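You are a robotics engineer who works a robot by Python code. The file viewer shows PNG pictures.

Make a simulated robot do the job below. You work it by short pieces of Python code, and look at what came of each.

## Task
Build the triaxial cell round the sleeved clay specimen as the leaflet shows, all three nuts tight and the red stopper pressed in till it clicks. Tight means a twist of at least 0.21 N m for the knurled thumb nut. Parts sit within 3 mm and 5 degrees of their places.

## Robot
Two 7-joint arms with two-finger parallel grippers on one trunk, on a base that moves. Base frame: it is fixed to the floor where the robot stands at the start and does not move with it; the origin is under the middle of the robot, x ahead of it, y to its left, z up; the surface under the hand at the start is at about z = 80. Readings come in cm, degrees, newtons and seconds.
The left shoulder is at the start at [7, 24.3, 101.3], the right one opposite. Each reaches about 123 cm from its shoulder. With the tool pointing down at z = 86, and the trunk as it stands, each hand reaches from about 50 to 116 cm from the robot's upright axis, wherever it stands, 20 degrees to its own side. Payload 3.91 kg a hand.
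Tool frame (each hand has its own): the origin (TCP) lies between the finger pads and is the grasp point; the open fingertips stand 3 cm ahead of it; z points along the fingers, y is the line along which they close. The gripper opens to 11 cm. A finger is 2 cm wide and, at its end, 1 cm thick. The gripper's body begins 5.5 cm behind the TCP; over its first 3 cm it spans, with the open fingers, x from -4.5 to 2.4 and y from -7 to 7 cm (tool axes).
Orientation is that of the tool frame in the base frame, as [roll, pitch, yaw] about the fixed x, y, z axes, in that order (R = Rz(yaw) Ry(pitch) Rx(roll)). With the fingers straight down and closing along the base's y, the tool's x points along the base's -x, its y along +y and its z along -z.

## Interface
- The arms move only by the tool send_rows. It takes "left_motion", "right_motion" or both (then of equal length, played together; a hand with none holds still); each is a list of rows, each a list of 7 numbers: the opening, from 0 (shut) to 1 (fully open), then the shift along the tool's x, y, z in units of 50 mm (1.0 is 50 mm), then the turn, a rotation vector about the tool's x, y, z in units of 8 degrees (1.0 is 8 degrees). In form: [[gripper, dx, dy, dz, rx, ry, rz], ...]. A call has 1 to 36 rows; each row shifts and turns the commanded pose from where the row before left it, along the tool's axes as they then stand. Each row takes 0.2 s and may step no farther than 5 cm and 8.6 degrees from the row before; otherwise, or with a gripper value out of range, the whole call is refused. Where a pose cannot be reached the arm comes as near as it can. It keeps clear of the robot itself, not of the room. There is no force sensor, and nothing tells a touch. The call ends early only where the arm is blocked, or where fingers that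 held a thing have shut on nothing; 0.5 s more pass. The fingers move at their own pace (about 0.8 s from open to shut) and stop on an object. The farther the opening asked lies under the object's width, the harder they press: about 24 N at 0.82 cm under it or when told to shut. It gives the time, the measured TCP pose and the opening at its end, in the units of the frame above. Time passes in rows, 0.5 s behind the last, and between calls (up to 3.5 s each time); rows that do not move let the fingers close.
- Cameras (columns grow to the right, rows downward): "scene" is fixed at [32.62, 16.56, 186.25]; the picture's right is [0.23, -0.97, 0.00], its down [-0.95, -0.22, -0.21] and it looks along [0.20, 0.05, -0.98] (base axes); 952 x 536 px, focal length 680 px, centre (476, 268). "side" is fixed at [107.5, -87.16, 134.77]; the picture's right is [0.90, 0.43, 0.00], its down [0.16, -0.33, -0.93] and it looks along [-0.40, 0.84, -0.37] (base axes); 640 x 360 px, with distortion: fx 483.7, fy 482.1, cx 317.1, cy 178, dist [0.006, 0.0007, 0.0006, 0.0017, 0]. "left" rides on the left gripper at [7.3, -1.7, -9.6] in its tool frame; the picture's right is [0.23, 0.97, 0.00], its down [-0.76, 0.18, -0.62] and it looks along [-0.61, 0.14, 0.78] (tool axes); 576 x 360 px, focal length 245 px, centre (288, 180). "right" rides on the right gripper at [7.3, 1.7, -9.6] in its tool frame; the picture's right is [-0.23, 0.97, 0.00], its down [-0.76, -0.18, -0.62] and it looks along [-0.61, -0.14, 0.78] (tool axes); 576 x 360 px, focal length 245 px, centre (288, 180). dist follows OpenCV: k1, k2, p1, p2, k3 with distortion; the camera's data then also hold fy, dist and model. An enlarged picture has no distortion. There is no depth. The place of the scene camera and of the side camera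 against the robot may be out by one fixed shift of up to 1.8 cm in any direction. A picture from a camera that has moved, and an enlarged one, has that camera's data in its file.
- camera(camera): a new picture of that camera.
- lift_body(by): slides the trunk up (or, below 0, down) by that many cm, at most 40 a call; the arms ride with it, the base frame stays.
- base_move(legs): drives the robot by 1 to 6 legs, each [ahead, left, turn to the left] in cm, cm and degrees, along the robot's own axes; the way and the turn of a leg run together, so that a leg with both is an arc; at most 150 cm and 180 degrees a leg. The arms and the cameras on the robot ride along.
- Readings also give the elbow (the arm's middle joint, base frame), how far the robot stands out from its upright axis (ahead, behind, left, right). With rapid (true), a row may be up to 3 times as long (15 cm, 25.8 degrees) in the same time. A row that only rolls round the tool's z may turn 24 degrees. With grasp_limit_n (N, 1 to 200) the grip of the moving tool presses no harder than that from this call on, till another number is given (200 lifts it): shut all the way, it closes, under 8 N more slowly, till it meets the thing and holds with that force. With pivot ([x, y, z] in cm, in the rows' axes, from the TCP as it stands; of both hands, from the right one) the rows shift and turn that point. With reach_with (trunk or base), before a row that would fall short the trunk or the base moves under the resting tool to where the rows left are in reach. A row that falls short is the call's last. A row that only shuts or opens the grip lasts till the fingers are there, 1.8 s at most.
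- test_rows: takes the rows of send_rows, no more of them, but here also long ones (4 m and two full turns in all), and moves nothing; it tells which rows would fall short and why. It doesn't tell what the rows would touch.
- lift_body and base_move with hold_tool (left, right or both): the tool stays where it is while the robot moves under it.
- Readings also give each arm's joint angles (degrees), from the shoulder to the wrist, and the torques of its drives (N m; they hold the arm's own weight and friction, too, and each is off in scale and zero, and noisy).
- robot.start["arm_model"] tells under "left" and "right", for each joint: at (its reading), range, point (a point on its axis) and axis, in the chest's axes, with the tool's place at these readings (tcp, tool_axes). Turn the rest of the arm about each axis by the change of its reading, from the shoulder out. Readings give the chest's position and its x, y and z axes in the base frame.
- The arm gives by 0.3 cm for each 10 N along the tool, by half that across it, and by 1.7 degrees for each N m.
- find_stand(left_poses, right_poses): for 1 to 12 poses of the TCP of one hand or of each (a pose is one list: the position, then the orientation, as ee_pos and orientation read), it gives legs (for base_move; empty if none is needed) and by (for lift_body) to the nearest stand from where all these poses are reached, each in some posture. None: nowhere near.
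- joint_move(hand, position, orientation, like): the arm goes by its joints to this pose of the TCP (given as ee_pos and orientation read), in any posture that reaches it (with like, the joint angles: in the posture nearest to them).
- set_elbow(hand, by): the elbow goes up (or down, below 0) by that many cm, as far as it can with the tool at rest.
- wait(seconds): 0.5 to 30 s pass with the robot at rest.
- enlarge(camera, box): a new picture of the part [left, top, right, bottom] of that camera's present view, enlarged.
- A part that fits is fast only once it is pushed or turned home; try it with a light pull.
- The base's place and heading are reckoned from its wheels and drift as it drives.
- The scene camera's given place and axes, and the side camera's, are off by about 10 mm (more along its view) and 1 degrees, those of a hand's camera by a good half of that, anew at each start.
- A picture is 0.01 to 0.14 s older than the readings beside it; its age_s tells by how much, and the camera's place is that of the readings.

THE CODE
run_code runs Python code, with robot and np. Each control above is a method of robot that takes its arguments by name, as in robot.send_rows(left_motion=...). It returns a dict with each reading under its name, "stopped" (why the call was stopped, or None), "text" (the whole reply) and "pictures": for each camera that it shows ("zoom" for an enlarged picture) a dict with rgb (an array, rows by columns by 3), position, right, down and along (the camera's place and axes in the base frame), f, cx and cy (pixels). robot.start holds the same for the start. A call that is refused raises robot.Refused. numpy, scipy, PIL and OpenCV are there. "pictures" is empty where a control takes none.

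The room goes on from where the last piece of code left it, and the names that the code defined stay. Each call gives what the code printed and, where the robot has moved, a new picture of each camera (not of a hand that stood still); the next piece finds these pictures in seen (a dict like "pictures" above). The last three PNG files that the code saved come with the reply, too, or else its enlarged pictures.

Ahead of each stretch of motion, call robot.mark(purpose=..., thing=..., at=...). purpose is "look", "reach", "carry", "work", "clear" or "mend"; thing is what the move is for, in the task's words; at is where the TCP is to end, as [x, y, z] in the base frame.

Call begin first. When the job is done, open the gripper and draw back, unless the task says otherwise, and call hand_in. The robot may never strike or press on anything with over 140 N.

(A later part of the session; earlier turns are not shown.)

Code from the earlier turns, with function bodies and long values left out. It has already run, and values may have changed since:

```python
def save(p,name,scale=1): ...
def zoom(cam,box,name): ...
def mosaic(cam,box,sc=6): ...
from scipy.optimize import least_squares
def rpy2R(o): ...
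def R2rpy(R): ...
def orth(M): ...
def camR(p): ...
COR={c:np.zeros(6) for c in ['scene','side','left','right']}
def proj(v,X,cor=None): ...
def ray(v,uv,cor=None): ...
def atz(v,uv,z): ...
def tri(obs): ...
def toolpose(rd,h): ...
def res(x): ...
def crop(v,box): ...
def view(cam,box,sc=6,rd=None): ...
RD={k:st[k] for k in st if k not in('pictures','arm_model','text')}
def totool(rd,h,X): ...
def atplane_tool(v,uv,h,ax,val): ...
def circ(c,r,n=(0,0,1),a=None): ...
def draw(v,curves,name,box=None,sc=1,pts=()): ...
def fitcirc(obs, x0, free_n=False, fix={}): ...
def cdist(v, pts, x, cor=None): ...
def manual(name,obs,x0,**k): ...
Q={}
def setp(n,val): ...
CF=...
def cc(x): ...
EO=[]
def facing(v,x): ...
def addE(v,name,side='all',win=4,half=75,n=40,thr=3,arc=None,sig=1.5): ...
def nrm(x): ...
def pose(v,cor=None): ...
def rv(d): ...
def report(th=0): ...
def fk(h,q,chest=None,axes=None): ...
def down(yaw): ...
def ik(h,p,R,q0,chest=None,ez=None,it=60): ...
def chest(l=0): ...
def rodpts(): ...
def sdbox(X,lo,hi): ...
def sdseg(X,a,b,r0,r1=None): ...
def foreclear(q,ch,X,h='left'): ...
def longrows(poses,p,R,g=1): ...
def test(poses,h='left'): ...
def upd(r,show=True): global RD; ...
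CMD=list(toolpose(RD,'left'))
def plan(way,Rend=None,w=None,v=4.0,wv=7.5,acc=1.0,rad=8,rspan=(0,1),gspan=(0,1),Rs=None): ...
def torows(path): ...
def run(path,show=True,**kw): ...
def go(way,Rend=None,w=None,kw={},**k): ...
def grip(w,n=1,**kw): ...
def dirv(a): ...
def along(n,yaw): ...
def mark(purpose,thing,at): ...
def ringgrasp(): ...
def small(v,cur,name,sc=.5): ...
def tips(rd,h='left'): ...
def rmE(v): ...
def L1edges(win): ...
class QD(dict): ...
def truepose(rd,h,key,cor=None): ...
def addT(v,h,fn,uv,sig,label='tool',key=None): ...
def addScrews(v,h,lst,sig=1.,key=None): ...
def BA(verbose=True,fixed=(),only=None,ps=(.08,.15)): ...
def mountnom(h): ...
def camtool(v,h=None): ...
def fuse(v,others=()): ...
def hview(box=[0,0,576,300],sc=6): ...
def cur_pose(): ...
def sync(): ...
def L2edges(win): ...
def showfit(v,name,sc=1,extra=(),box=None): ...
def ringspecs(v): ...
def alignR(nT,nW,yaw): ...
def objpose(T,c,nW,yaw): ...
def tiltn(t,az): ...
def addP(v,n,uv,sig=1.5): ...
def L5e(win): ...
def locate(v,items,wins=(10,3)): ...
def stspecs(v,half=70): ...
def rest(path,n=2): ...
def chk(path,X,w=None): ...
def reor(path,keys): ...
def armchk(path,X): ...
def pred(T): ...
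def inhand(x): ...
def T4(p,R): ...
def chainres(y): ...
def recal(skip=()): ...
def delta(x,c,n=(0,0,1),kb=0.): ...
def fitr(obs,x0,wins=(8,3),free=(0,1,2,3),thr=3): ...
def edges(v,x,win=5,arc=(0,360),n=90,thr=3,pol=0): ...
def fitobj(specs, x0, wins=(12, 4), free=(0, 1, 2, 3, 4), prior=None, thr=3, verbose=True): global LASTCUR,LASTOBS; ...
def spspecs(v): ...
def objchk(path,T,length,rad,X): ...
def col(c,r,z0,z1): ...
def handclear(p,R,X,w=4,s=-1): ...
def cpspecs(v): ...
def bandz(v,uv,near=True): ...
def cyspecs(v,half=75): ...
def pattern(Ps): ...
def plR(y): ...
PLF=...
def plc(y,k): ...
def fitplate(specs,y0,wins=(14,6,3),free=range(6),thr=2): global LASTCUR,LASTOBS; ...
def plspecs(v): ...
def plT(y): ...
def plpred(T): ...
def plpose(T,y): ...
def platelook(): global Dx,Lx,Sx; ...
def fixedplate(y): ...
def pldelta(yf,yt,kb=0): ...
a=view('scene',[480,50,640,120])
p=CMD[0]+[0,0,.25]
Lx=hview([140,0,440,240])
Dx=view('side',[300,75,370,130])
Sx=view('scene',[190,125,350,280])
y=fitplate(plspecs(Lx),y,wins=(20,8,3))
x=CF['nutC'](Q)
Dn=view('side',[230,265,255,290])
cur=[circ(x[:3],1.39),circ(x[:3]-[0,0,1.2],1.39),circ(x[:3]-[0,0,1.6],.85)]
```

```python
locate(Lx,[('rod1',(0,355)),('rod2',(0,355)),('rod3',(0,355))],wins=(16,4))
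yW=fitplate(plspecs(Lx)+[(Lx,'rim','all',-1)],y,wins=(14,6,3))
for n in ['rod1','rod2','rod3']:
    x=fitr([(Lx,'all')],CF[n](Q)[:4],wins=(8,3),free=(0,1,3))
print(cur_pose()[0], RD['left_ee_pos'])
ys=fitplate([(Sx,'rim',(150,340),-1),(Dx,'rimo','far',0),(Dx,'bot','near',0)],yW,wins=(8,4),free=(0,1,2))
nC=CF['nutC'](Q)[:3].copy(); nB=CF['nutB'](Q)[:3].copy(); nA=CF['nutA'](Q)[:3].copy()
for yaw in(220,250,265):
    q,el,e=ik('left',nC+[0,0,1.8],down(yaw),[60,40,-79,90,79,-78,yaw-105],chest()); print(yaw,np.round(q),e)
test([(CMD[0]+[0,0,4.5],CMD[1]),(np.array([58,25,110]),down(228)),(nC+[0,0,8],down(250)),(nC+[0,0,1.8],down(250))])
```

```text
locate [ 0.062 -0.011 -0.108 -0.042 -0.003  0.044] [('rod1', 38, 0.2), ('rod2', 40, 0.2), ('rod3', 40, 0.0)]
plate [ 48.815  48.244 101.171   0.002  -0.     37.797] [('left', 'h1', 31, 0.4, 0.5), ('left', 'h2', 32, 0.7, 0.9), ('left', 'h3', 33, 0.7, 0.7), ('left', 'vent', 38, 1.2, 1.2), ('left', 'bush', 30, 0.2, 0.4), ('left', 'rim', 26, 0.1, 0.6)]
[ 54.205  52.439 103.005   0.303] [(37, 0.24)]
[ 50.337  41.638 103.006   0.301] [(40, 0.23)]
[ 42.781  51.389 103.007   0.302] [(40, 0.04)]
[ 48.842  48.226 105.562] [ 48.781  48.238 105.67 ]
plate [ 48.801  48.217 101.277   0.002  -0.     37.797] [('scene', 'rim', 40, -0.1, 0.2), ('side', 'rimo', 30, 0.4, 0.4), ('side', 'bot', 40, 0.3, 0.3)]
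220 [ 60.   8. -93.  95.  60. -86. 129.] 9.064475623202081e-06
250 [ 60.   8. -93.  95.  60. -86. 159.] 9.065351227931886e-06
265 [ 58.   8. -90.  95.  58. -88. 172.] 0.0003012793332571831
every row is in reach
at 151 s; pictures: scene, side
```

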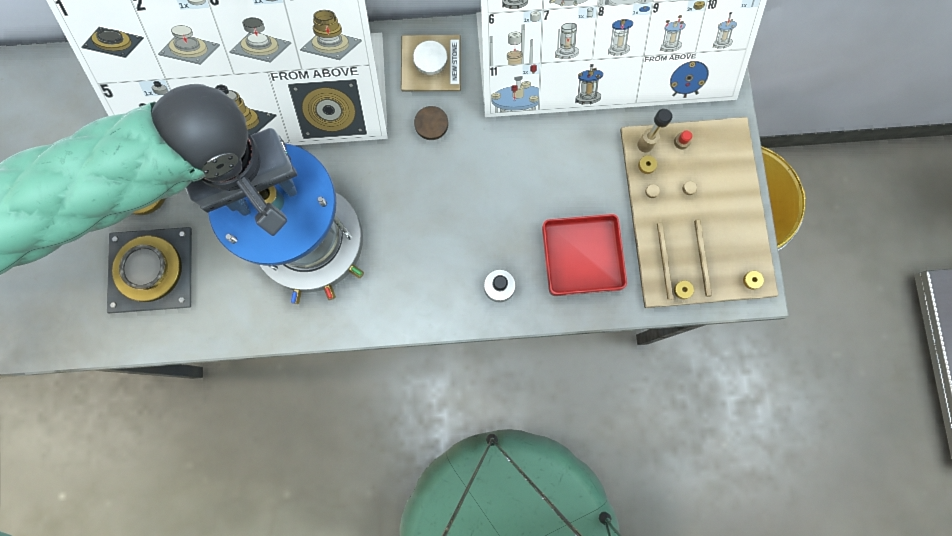

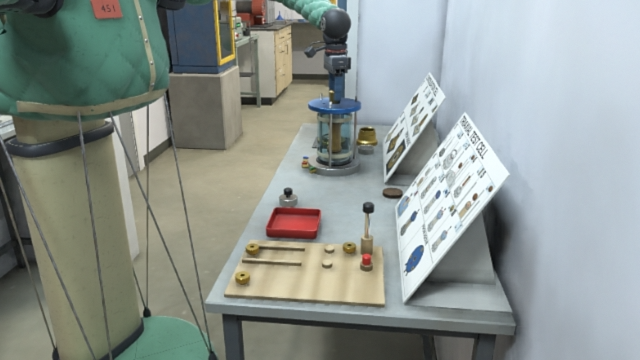

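```python
yW=np.array([48.812,48.24,101.2,0,0,37.8])
CELL=np.concatenate([rodpts(),col(yW,8.2,99.8,101.2),col(yW,6,100.6,101.2),col(yW,1.68,101.2,104.8)])
g=nC+[-.1,0,1.75]
path=plan([CMD[0]+[0,0,7],[58,27,110],g+[0,0,9],g],down(235),4.4,rad=[3.5,14,6],rspan=(.08,.85),gspan=(.1,1))
print(chk(path,CELL),len(path))
assert chk(path,CELL)[0]>.3
mark('reach','knurled thumb nut',g)
run(rest(path,2))
def nutspecs(v): return [(v,0,.446,'all',70,1),(v,0,1.36,'all',70,0)]
Lx=hview([220,80,370,230])
x=fitobj(nutspecs(Lx),np.r_[nC,0,0],wins=(20,6),free=(0,1,2)); inhand(x); showfit(Lx,'lx.png')
```

```text
(0.87, 'fing') 26
t 157.1 stopped None | pos [59.8, -20.81, 84.51] [-179.6, 0.2, -125.2] w 4.38
   q [60.4, 9.0, -92.8, 95.7, 59.1, -85.7, 143.4] elbow [53.72, 28.88, 109.57] tau [45.23, -7.65, 18.61, 6.47, -0.17, 0.18, 0.26] chest [1.36, -0.32, 136.32]
   rows 28 err [0.415 0.105 0.183] [-0.066 -0.442 -0.201]
fit [ 59.527 -20.9    82.749   0.      0.   ] [('left', 40, -0.1, 0.6), ('left', 39, 0.1, 1.2)]
in hand (array([0.169, 0.101, 1.853]), array([-0.004, -0.007, -1.   ]))
at 157 s; pictures: scene, left, side, lx.png
```

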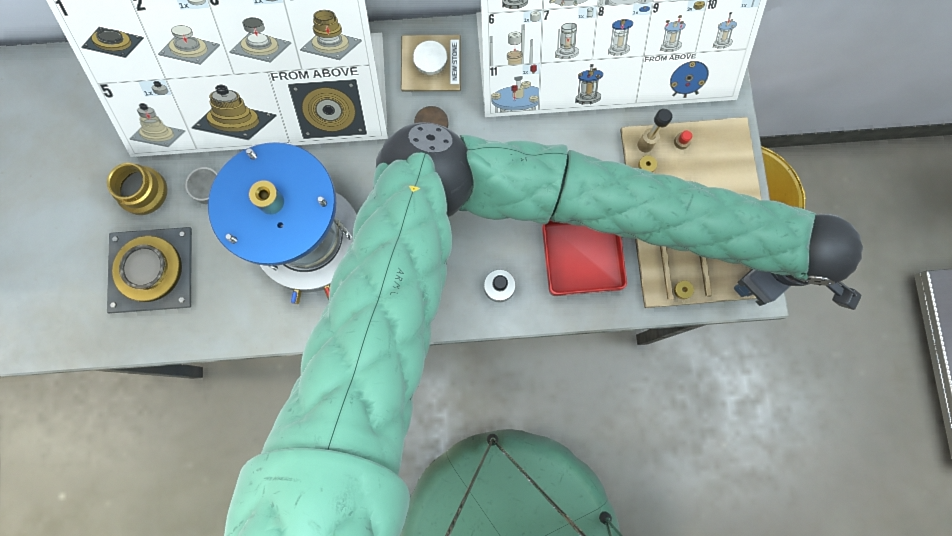

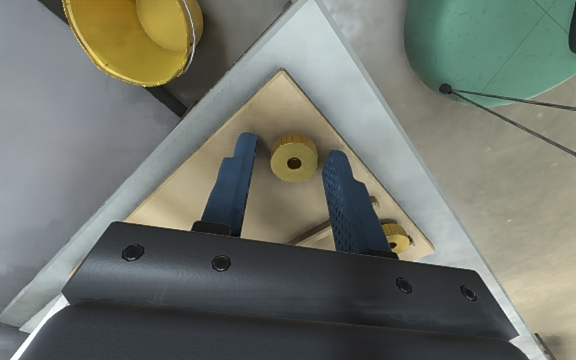

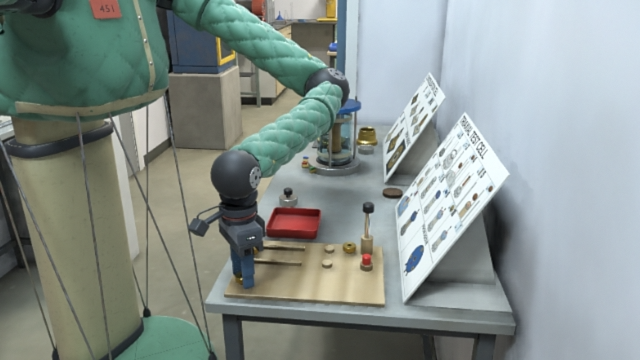

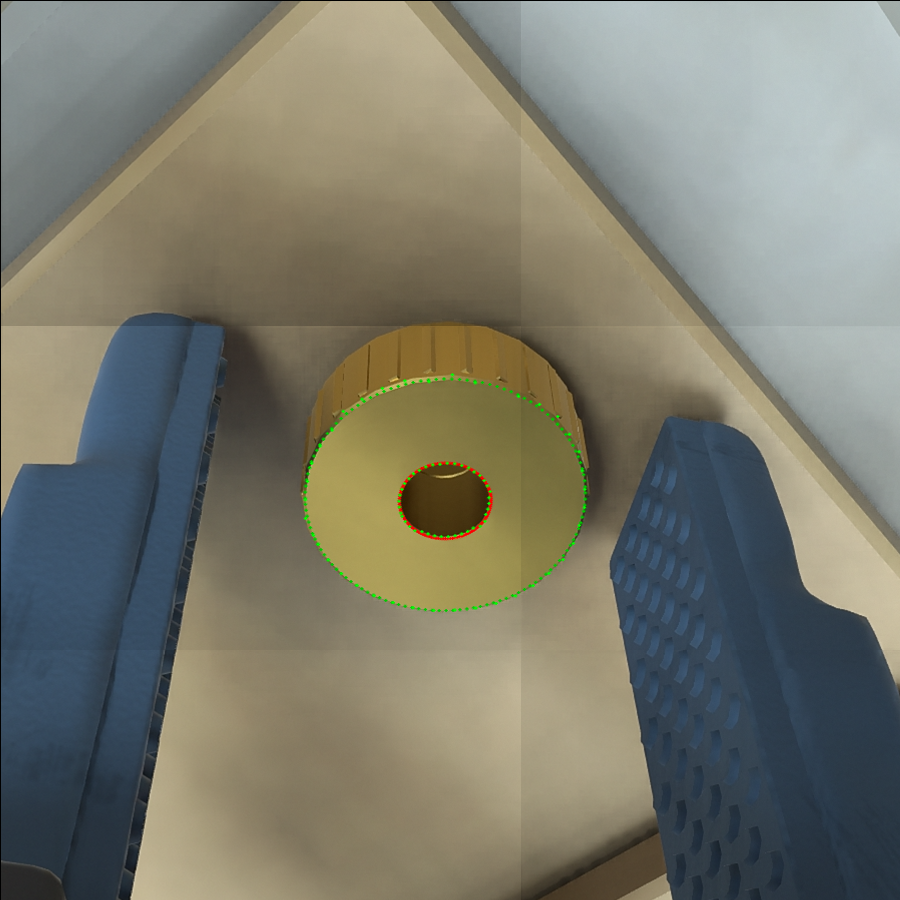

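```python
print(list(CF.keys())); print([k for k in Q])
Lw=hview([100,0,480,280])
draw(Lx,[],'lz.png',box=[290,300,610,630],sc=3)
small(Lw,[cc(CF[n](Q)) for n in('nutB','nutC')],'lw.png')
```

```text
['basetop', 'spigtop', 'pedtop', 'spigbot', 'ringo', 'ringi', 'st1', 'st2', 'platetop', 'bushtop', 'capd', 'nutA', 'nutB', 'nutC', 'ringob', 'ringib', 'H2', 'H3', 'vent', 'bore', 'H1', 'rod1', 'rod2', 'rod3']
['B', 'basetop', 'spigtop', 'pedtop', 'spigbot', 'ring', 'ringr', 'st1', 'st2', 'str', 'spec', 'specr', 'plate', 'platetop', 'bushtop', 'cap', 'capr', 'nutA', 'nutB', 'nutC', 'nutr', 'p_stop', 'p_ram', 'p_b1', 'p_b2', 'p_b3', 'p_b4', 'p_peg1', 'p_peg2', 'p_rod1', 'p_rod2', 'p_rod3', 'p_H2', 'p_H3', 'p_vent', 'p_leaf2LR', 'ringt', 'stt', 'stR', 'holer', 'tip', 'scr', 'p_H1', 'rodr']
at 157 s; pictures: lz.png, lw.png
```

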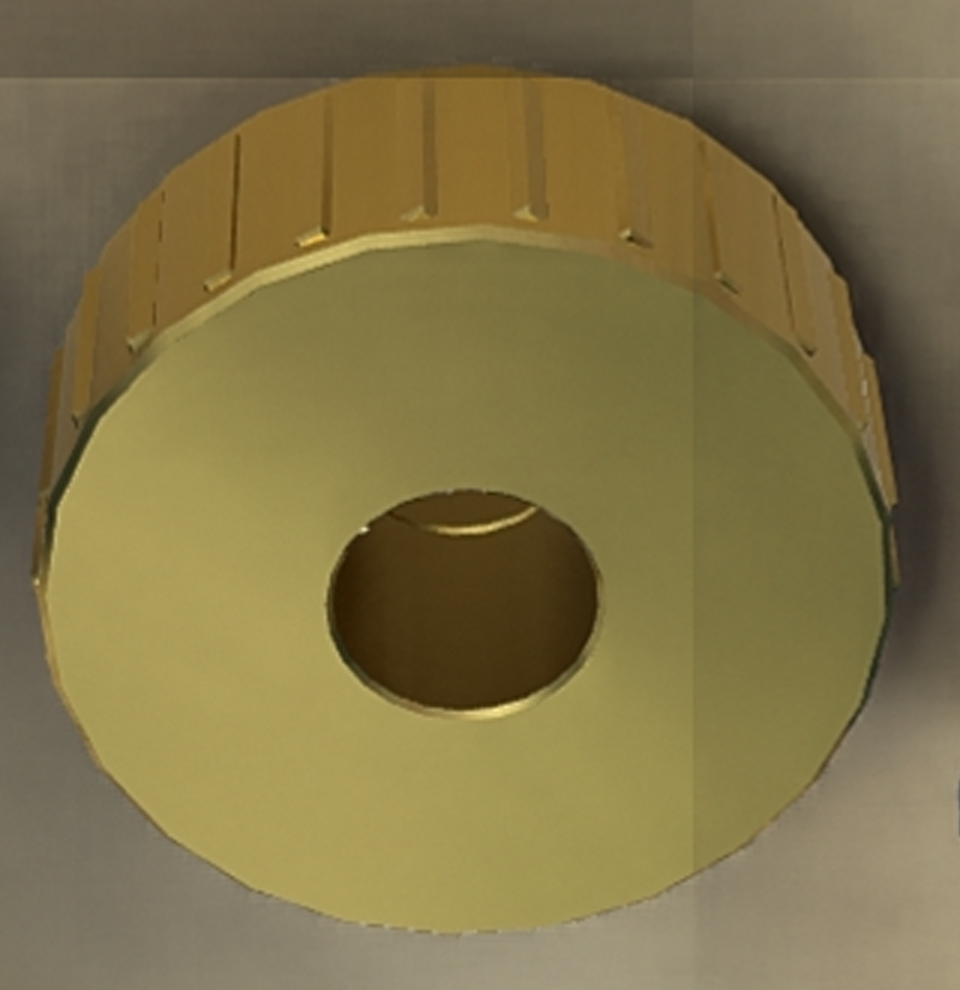

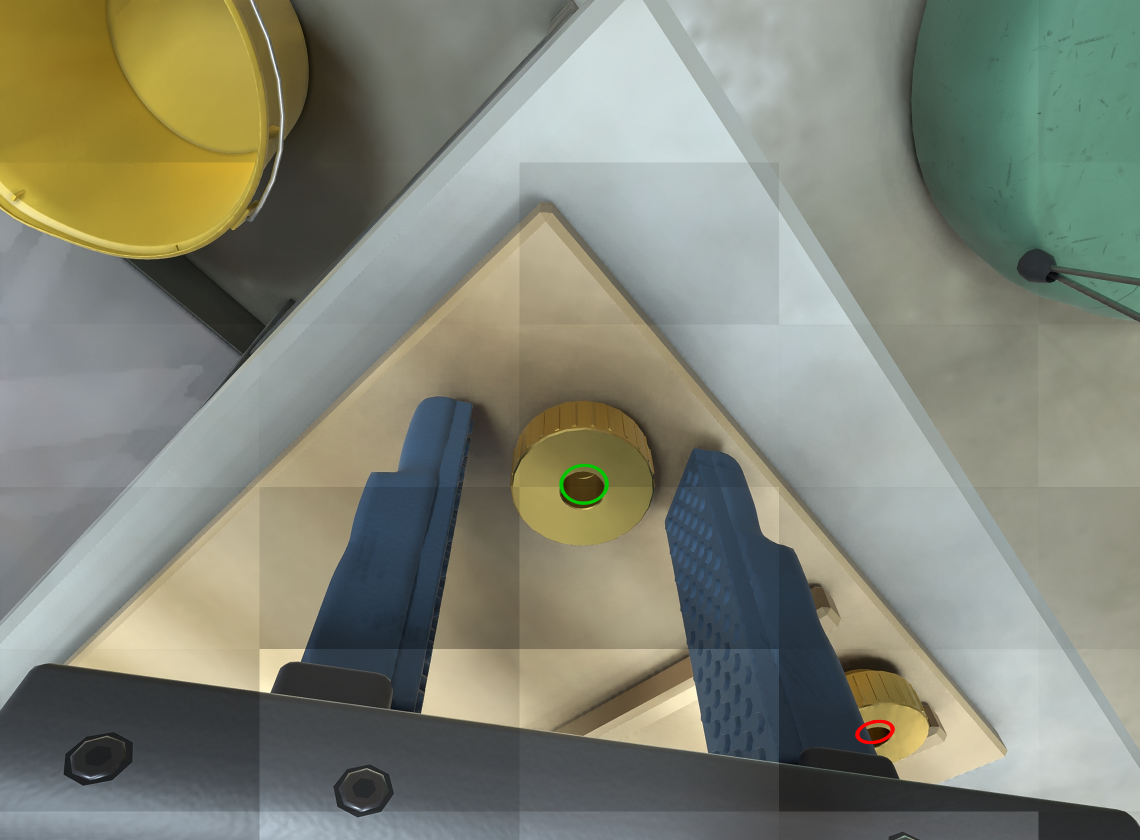

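```python
locate(Lw,[('nutC',(0,355)),('nutB',(100,230))],wins=(14,4))
for k in ['p_b1','p_b2','p_b3','p_b4']: print(k,Q[k],proj(Lw,Q[k]))
draw(Lw,[Q['p_b1'],Q['p_b2'],Q['p_b3'],Q['p_b4']],'c1.png',box=[1000,380,1180,520],sc=4)
draw(Lw,[Q['p_b1'],Q['p_b2'],Q['p_b3'],Q['p_b4'],circ(nB,.446),circ(nB,1.37)],'c2.png',box=[1680,1320,2060,1580],sc=3)
x=fitr([(Lx,'far',80)],np.r_[nC,1.37],wins=(6,3),free=(3,))
x=fitr([(Lx,'near',60)],np.r_[nC,.446],wins=(6,3),free=(3,))
x=fitr([(Lx,'near',60)],np.r_[nC-[0,0,1.1],1.39],wins=(6,3),free=(3,))
inhand(np.r_[nC,0,0])
def arm_all(q,X):
    _,_,pts,ax=fk('left',q,chest())
    return min(sdseg(X,pts[5],pts[3],4.6,6.).min(), sdseg(X,pts[3],pts[1],6.,7.5).min())-.4, pts[3]
def armchk2(path,X):
    q=RD['left_joint angles']; m=[]
    for p,R,g_ in path:
        q,el,e=ik('left',p,R,q,chest()); m.append(arm_all(q,X)[0])
    return round(min(m),1),np.round(q),np.round(el)
print(fk('left',RD['left_joint angles'],chest())[2]); print(arm_all(RD['left_joint angles'],CELL))
```

```text
locate [-0.073 -0.07  -0.071 -0.07  -0.024  0.065] [('nutC', 40, 0.6), ('nutB', 40, 0.2)]
p_b1 [79.581  3.957 80.889] [ 754.643 2009.838]
p_b2 [ 86.453 -15.544  80.881] [-188.422 1654.614]
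p_b3 [ 58.376 -25.45   80.893] [1089.463  435.944]
p_b4 [51.49  -5.826 80.89 ] [2007.88  1509.325]
[ 59.485 -20.915  82.577   1.379] [(40, 1.12)]
[ 59.485 -20.915  82.577   0.443] [(40, 0.49)]
[ 59.485 -20.915  81.477   1.376] [(37, 0.68)]
in hand (array([0.104, 0.11 , 1.954]), array([-0.003, -0.008, -1.   ]))
[[  8.471  15.19  135.711]
 [  8.47   23.85  135.751]
 [ 22.389  26.425 127.826]
 [ 55.289  28.776 108.873]
 [ 58.909  13.077 105.818]
 [ 59.777 -20.762 103.258]
 [ 59.86  -20.759  97.758]]
(np.float64(8.57526826857463), array([ 55.289,  28.776, 108.873]))
at 157 s; pictures: c1.png, c2.png
```

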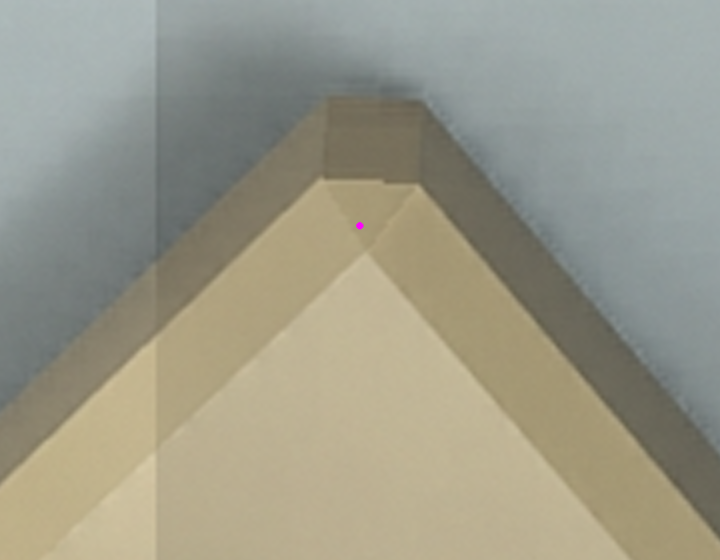

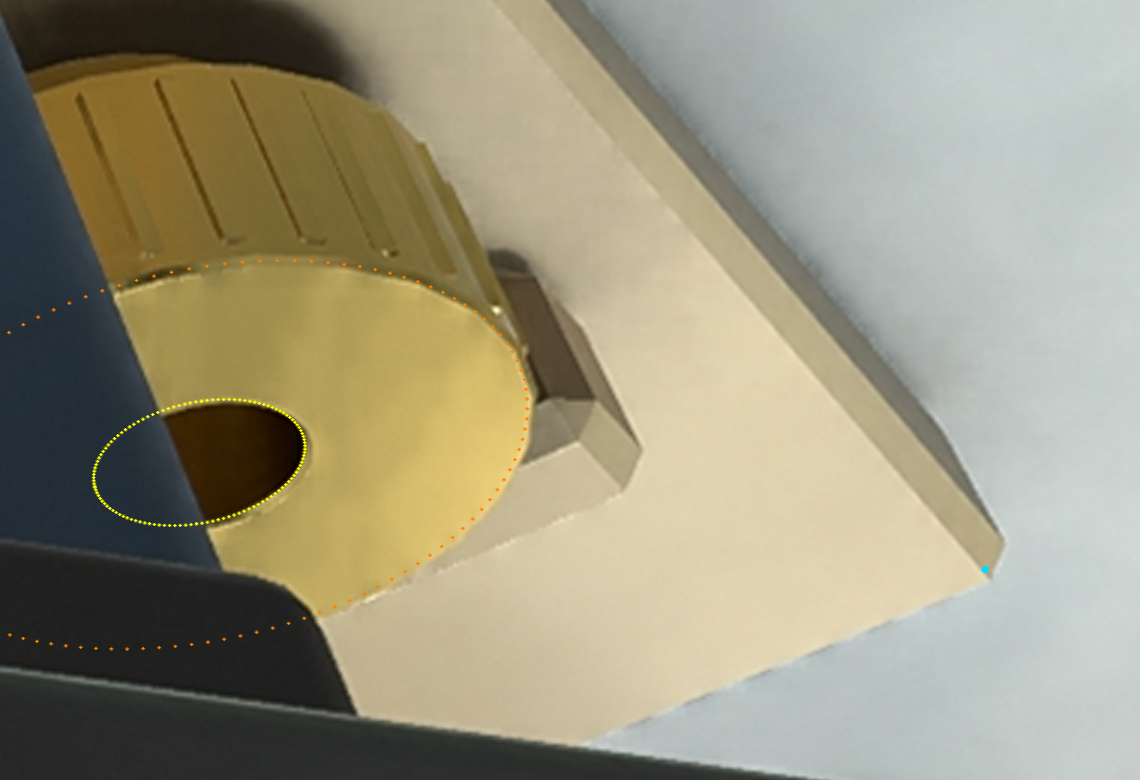

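```python
def nutspecs(v): return [(v,0,.443,'near',65,1),(v,0,1.378,'far',85,0),(v,-1.1,1.376,'near',55,0)]
p=CMD[0]+[-.12,-.02,-.17]
run([(p,CMD[1],3.6/11),(p,CMD[1],0.)])
Lx=hview([230,100,350,200])
def nutspecs2(v): return [(v,0,.443,'near',70,1),(v,0,1.378,'far',55,0),(v,-1.1,1.376,'near',50,0)]
x=fitobj(nutspecs2(Lx),np.r_[nC,0,0],wins=(20,6),free=(0,1,2)); TN=inhand(x); showfit(Lx,'lx.png',1.5)
```

```text
t 158.0 stopped None | pos [59.45, -20.93, 84.52] [-179.7, 0.0, -125.1] w 2.51
   q [60.3, 8.8, -92.8, 95.6, 59.2, -85.9, 143.5] elbow [53.67, 28.97, 109.36] tau [45.73, -6.7, 17.92, 5.72, -0.07, 0.08, 0.16] chest [1.34, -0.3, 136.33]
   rows 2 err [0.185 0.005 0.363] [-0.172 -0.246 -0.1  ]
fit [ 59.5   -20.858  82.624   0.      0.   ] [('left', 40, 0.3, 0.3), ('left', 40, -0.0, 0.5), ('left', 39, -0.3, 0.3)]
in hand (array([-0.131, -0.001,  1.897]), array([-0.002, -0.005, -1.   ]))
at 158 s; pictures: scene, left, side, lx.png
```

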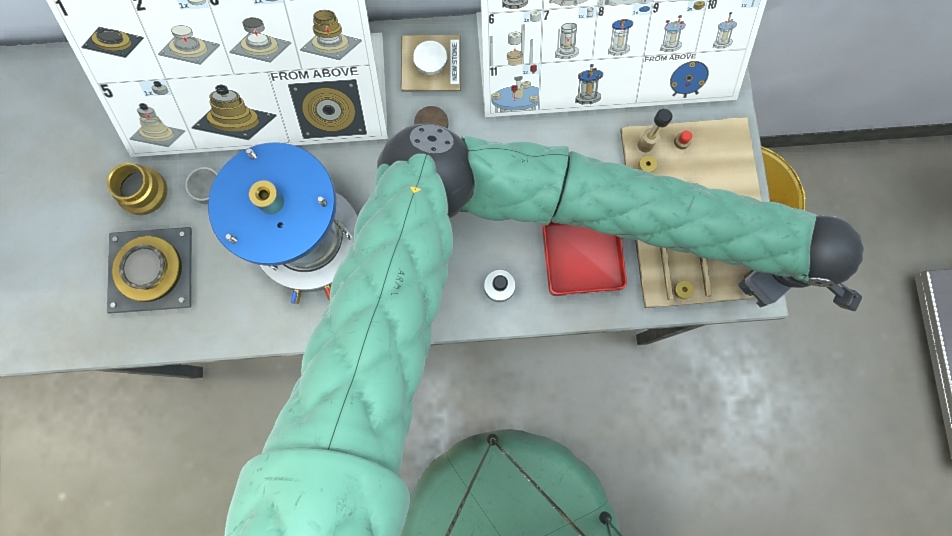

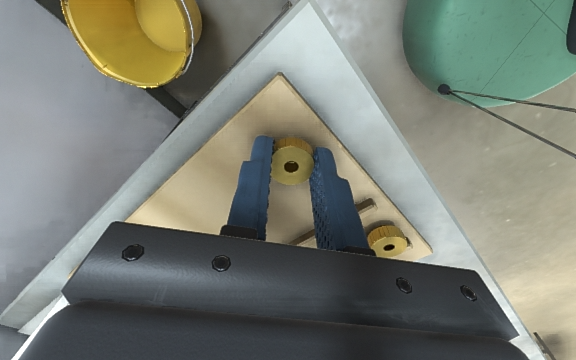

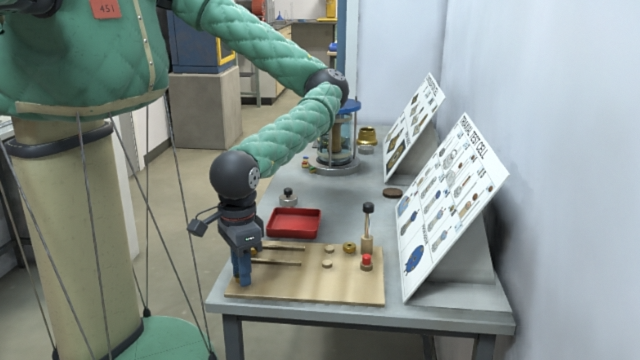

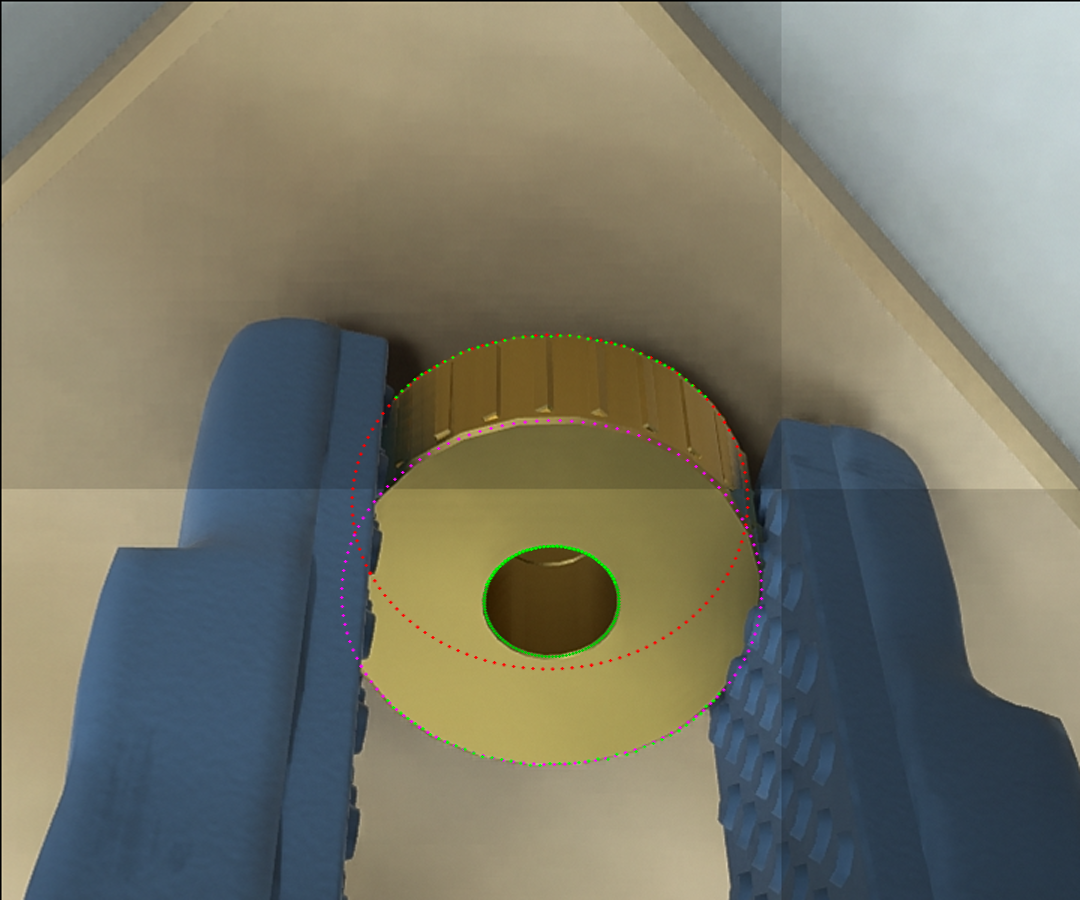

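```python
ROD={i:np.array(Q['p_rod%d'%i][:3]) for i in(1,2,3)}
x=fitobj(nutspecs2(Lx),x,wins=(6,3)); inhand(x)
p,R=objpose(TN,ROD[2]+[0,0,2.1],[0,0,1],290)
path=plan([CMD[0]+[0,0,11],[58,20,110],p+[0,0,3.5],p],R,rad=[7,14,3],rspan=(.08,.9))
print(p,chk(path,CELL),objchk(path,TN,.3,1.4,CELL),armchk2(path,CELL),len(path))
test([(a,b) for a,b,c in path[3::4]]+[(p,R)])
```

```text
fit [ 59.501 -20.855  82.616   0.001  -0.007] [('left', 40, 0.0, 0.2), ('left', 40, -0.0, 0.5), ('left', 40, -0.0, 0.3)]
in hand (array([-0.135, -0.001,  1.905]), array([ 0.003, -0.01 , -1.   ]))
[ 50.373  41.508 107.003] (0.6, 'fing') 0.01 (np.float64(5.7), array([ 59.,  85., -71., 135.,  79., -83., 161.]), array([ 16.,  77., 133.])) 24
every row is in reach
at 158 s; pictures: scene, side
```

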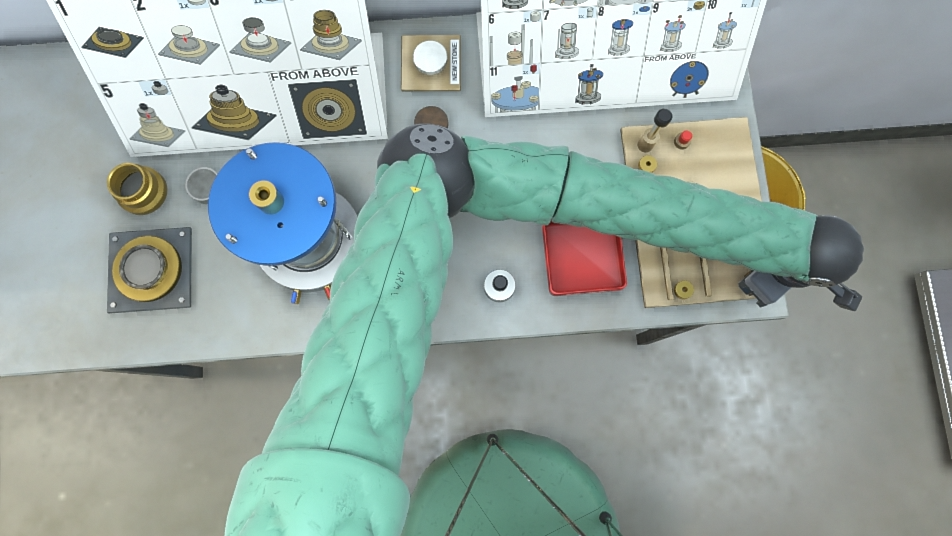

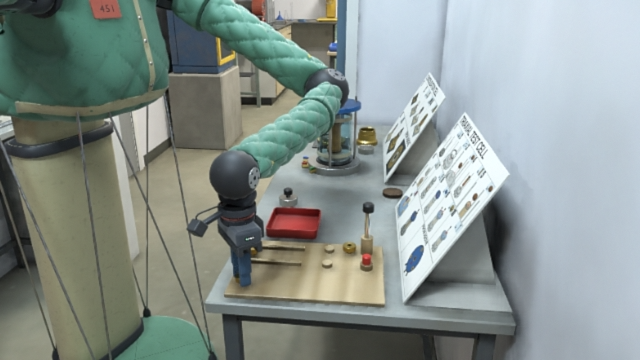

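```python
path=plan([CMD[0]+[0,0,14],[58,16,110.5],p+[0,0,3.5],p],R,rad=[10,14,3],rspan=(.08,.9))
print(armchk2(path,CELL),len(path))
mark('carry','knurled thumb nut',p-[0,0,2])
run(rest(path,2))
def nutlook(T,free=(0,1,2),wins=(14,5)):
    global Lx,Dx,Sx
    Lx=hview([140,40,440,260]); Dx=view('side',[300,75,370,130]); Sx=view('scene',[190,125,350,280])
    x=fitobj(nutspecs2(Lx),pred(T),wins=wins,free=free); print('b',cur_pose()[0]-CMD[0]); return x,inhand(x)
x,TN=nutlook(TN)
def nutcur(x): n=nrm(x[3:]); return [circ(x[:3],1.39,n),circ(x[:3],.445,n),circ(x[:3]-1.1*n,1.39,n),circ(x[:3]-1.6*n,.85,n)]
def cellcur(): return [np.concatenate([cc(CF[n](Q)) for n in('rod1','rod2','rod3')]),np.concatenate([cc(plc(yW,k)) for k in PLF])]
small(Lx,nutcur(x)+cellcur(),'lx.png',.6); draw(Dx,nutcur(x)+cellcur(),'dx.png',sc=2.5); draw(Sx,nutcur(x)+cellcur(),'sx.png')
```

```text
(np.float64(6.6), array([ 58.,  85., -70., 135.,  79., -83., 161.]), array([ 16.,  77., 133.])) 24
t 164.0 stopped None | pos [50.47, 41.47, 107.05] [-179.5, 0.0, -70.4] w 2.51
   q [58.3, 83.8, -70.2, 135.3, 78.3, -83.8, 161.1] elbow [15.6, 77.64, 132.7] tau [23.0, 17.98, 17.1, 1.41, 0.03, 0.05, 0.15] chest [1.09, 0.27, 136.29]
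   rows 26 err [ 0.097 -0.038  0.047] [-0.038 -0.236 -0.401]
fit [ 50.451  41.58  105.206  -0.003  -0.   ] [('left', 38, 0.7, 0.7), ('left', 40, 0.3, 0.3), ('left', 40, -0.3, 0.3)]
b [ 0.104 -0.055  0.099]
in hand (array([-0.126, -0.002,  1.896]), array([-0.002, -0.005, -1.   ]))
at 164 s; pictures: scene, left, side, lx.png, dx.png, sx.png
```

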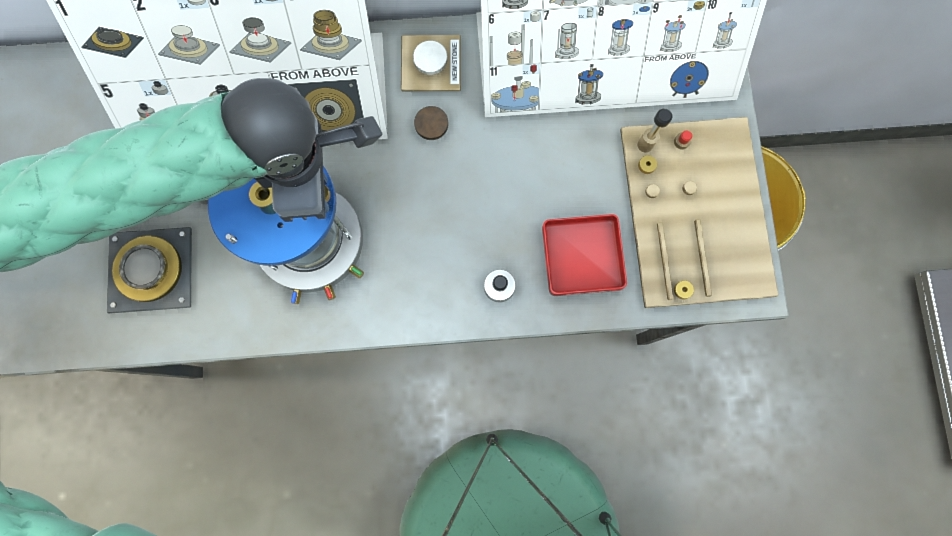

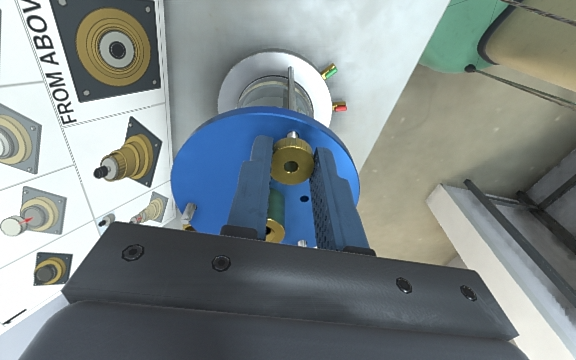

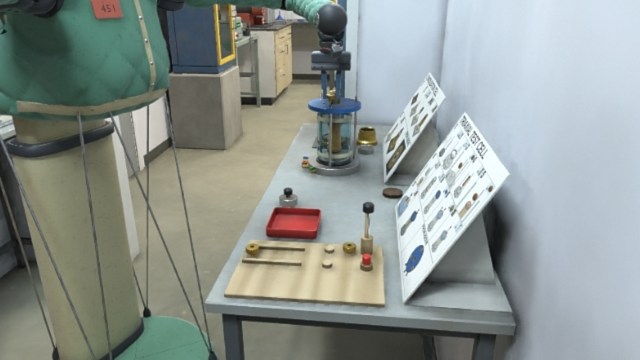

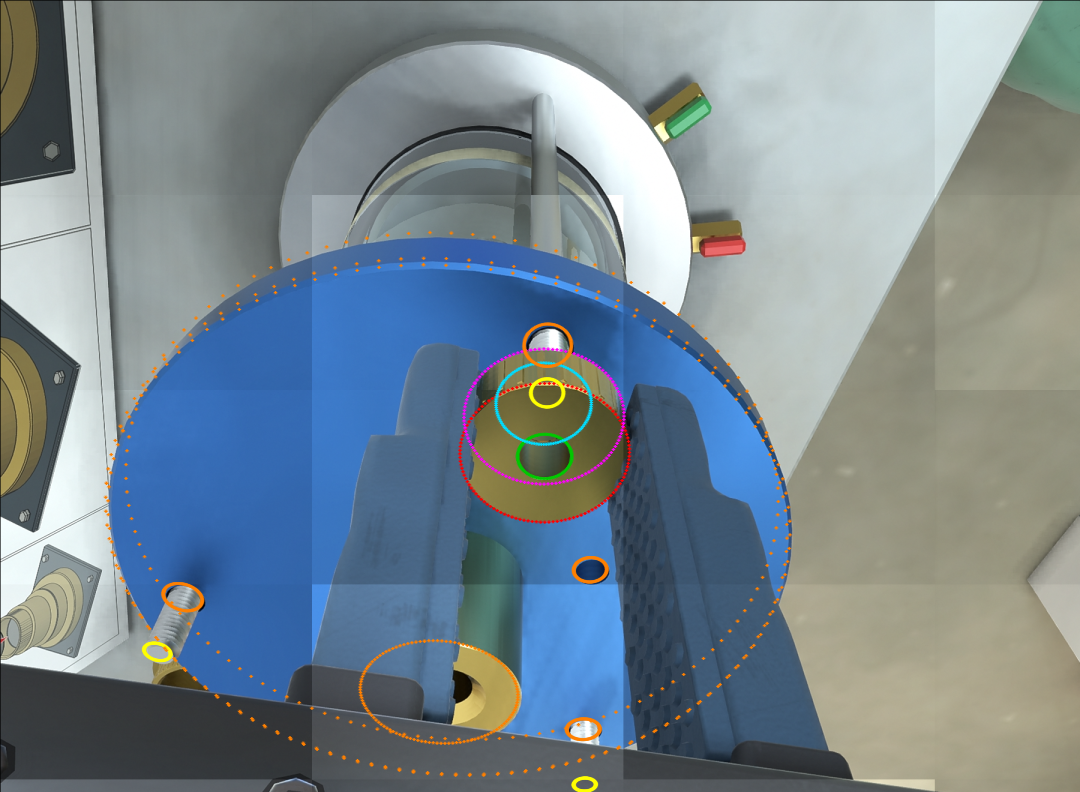

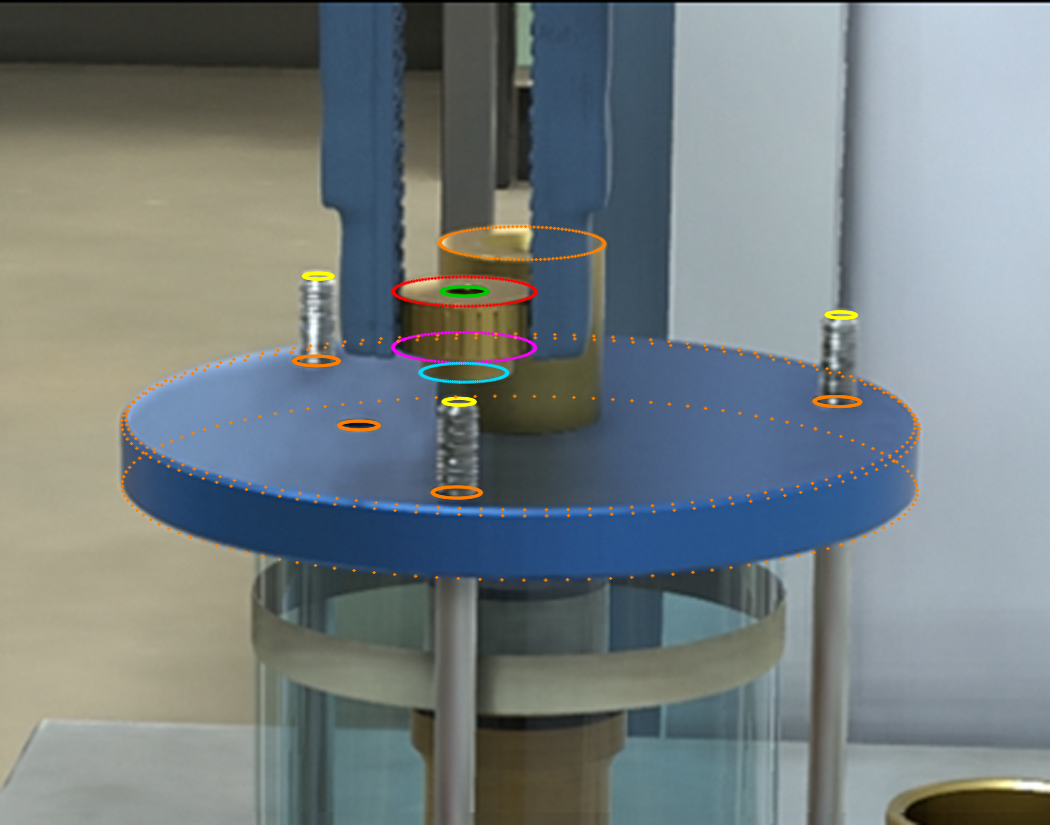

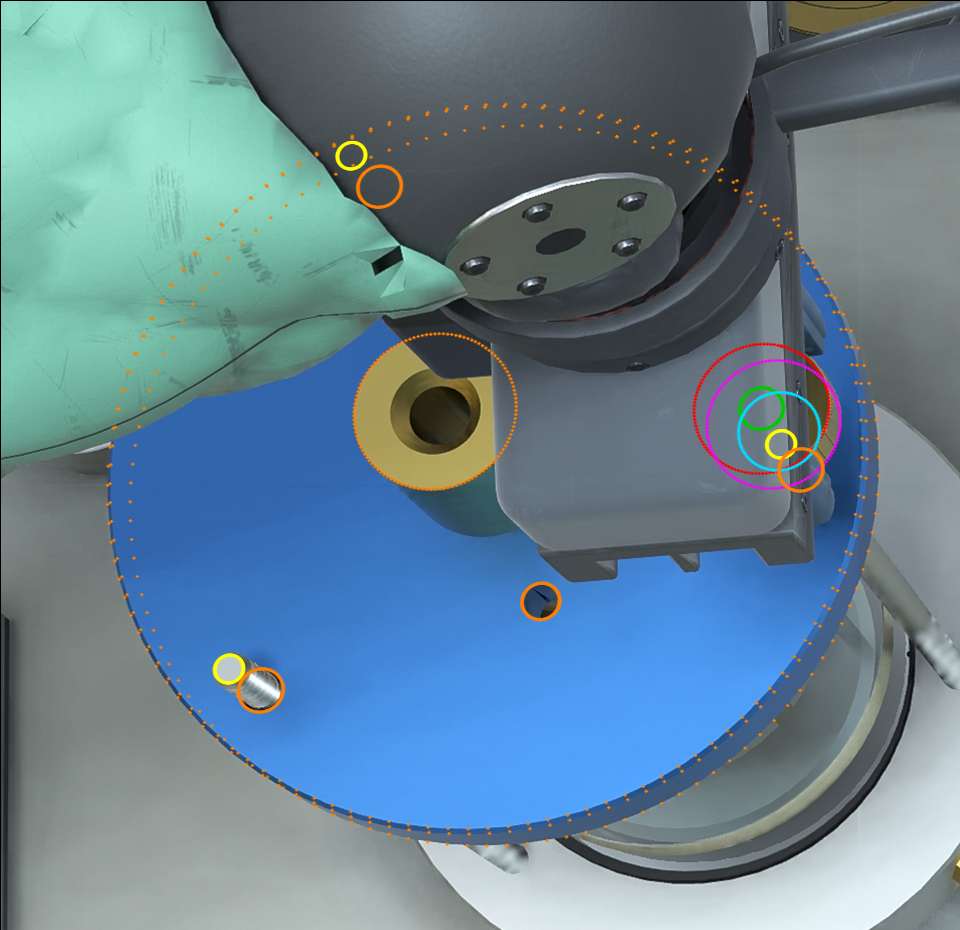

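```python
def sdcyl(X,c,r,z0,z1):
    d=np.stack([np.linalg.norm(X[...,:2]-np.array(c[:2]),axis=-1)-r,np.abs(X[...,2]-(z0+z1)/2)-(z1-z0)/2],-1)
    return np.minimum(d.max(-1),0)+np.linalg.norm(np.maximum(d,0),axis=-1)
SOL={'bush':(yW,1.68,101.2,104.7),'plate':(yW,8.1,99.95,101.1),**{'rod%d'%i:(ROD[i],.4,83,102.9) for i in(1,2,3)}}
def visible(v,X,extra=(),m=.25):
    c=pose(v)[0]; p,R=truepose(v['rd'],'left',v['rd'].get('key')); w=v['rd']['left_width']
    d=c-X; L=np.linalg.norm(d,axis=1); d=d/L[:,None]
    s=np.arange(.15,min(45,L.max()),.12); P=X[:,None]+d[:,None]*np.minimum(s[None,:],L[:,None]-.5)[...,None]; sh=P.shape[:2]; Pf=P.reshape(-1,3)
    T=(Pf-p)@R; A=T.copy(); A[:,1]=np.abs(A[:,1])
    ds=[sdbox(T,(-2.4,-5.8,-10),(2.4,5.8,-5.5))-m,sdbox(A,(-1.1,w/2,-5.5),(1.1,w/2+1.6,0.2))-m,sdbox(A,(-1.05,w/2,0),(1.05,w/2+1.15,3))-m]
    if v['cam']!='left':
        pts=fk('left',v['rd']['left_joint angles'],chest())[2]
        ds+=[sdbox(T,(-4.5,-1.8,-12),(0,1.8,-5.5))-m,sdseg(T,(8.3,-2.3,-11.2),(8.31,-2.3,-11.2),2.1),sdseg(T,(3.5,-.8,-12.5),(8.3,-2.2,-11.5),1.),sdseg(T,(0,0,-12),(0,0,-19),4,5),sdseg(Pf,pts[5],pts[3],5,6.5)]
    for o in list(SOL.values())+list(extra): ds.append(sdcyl(Pf,*o)-.03)
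    return (np.min(ds,0).reshape(sh)>0).all(1)
def vedges(v,x,win,side='all',half=80,n=60,thr=2,pol=0,extra=()):
    x=np.r_[x,0,0][:6]; f=facing(v,x)
    arc={'all':(0,360-360/n),'near':(f-half,f+half),'far':(f+180-half,f+180+half)}[side] if isinstance(side,str) else side
    a=np.linspace(arc[0],arc[1],n); ok=visible(v,circ(x[:3],x[3],(x[4],x[5],1),np.radians(a)),extra)
    o=[edges(v,x,win,(t,t),1,thr,pol) for t in a[ok]]
    return np.concatenate(o) if o else np.zeros((0,2))
for k in PLF: CF['P'+k]=(lambda q,k=k: plc(q['PL'],k))
Q['PL']=yW.copy()
def celledges(v,win,extra=()):
    rmE(v); c=pose(v)[0]; d=c-yW[:3]; out=np.hypot(d[0],d[1])
    items=[('Pvent','all',0,24,1),('Pbush','far',80,24,0),('Ph1','near',70,10,1),('Ph2','near',70,10,1),('Ph3','near',70,10,1)] if v['cam']!='side' else [('Pvent','all',0,16,1)]
    if v['cam']!='side': items+=[('rod%d'%i,'all',0,16,0) for i in(1,2,3)]
    h=np.degrees(np.arccos(min(1,8.19/out)))
    items+=[('Primo','far',min(179,172-h),50,0)]
    if h>25: items+=[('Pbot','near',h-8,30,0)]
    if v['cam']=='left': items+=[('basetop','all',0,60,0)]
    for n,side,half,N,pol in items:
        pts=vedges(v,CF[n](Q),win,side,half,N,2,pol,extra)
        if len(pts)>3: EO.append((v,pts,n,2 if v['cam']=='left' else 1))
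def rep(v): return [(n,len(pts),round(float(np.median(cdist(v,pts,CF[n](Q)))),1),round(float(np.median(np.abs(cdist(v,pts,CF[n](Q))))),1)) for vv,pts,n,s in EO if vv is v]
def solve(vs,key,prior):
    obs=[o for o in EO if any(o[0] is v for v in vs)]; D=COR if key in COR else Q; x0=D[key].copy(); ref=x0*0 if D is COR else x0
    def res(z):
        D[key]=z; return np.concatenate([cdist(v,pts,CF[n](Q))/s for v,pts,n,s in obs]+[(z-ref)/np.array(prior)])
    s=least_squares(res,x0,loss='soft_l1',x_scale='jac'); s=least_squares(res,s.x,loss='cauchy',x_scale='jac'); D[key]=s.x.copy()
def cellloc(v,extra=(),wins=(10,4)):
    COR.setdefault(v['key'],np.zeros(6))
    for w in wins: celledges(v,w,extra); solve([v],v['key'],[.07]*3+[.12]*3)
    print('loc',COR[v['key']],rep(v))
def showloc(v,name,sc,cur=()):
    global LASTOBS,LASTCUR
    LASTOBS=[o for o in EO if o[0] is v]; LASTCUR=list(cur); showfit(v,name,sc)
ex=[(x,1.45,x[2]-1.6,x[2])]
for w in(5,3):
    celledges(Sx,w,ex); celledges(Dx,w,ex); solve([Sx,Dx],'PL',[.2,.2,.05,.001,.001,.3])
print(Q['PL'],rep(Sx),rep(Dx))
cellloc(Lx,ex); x=pred(TN); print(x, x[:3]-ROD[2], cur_pose()[0]-CMD[0])
showloc(Lx,'lx.png',.6,nutcur(x)+cellcur()); showloc(Sx,'sx.png',1,nutcur(x)+cellcur());draw(Dx,nutcur(x)+cellcur(),'dx.png',sc=6,box=[120,90,260,220])
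```

```text
[ 48.814  48.233 101.258  -0.     -0.002  38.071] [('Pvent', 12, 0.9, 0.9), ('Pbush', 4, 0.1, 0.3), ('Ph3', 10, 0.1, 0.2), ('rod3', 16, 0.0, 0.3), ('Primo', 10, -0.4, 0.4), ('Pbot', 29, -0.2, 0.2)] [('Pvent', 16, -0.5, 0.5), ('Primo', 33, 0.4, 0.4), ('Pbot', 30, -0.1, 0.3)]
loc [ 0.097 -0.06   0.041  0.032  0.022  0.014] [('Pvent', 12, 0.3, 0.3), ('Ph1', 10, 0.2, 0.8), ('Ph2', 7, 1.1, 1.1), ('Primo', 11, 0.3, 0.6), ('Pbot', 30, -0.4, 0.5), ('basetop', 29, 0.2, 0.3)]
[ 50.547  41.521 105.247  -0.003  -0.001] [ 0.21  -0.118  2.24 ] [ 0.201 -0.115  0.14 ]
at 164 s; pictures: lx.png, sx.png, dx.png
```

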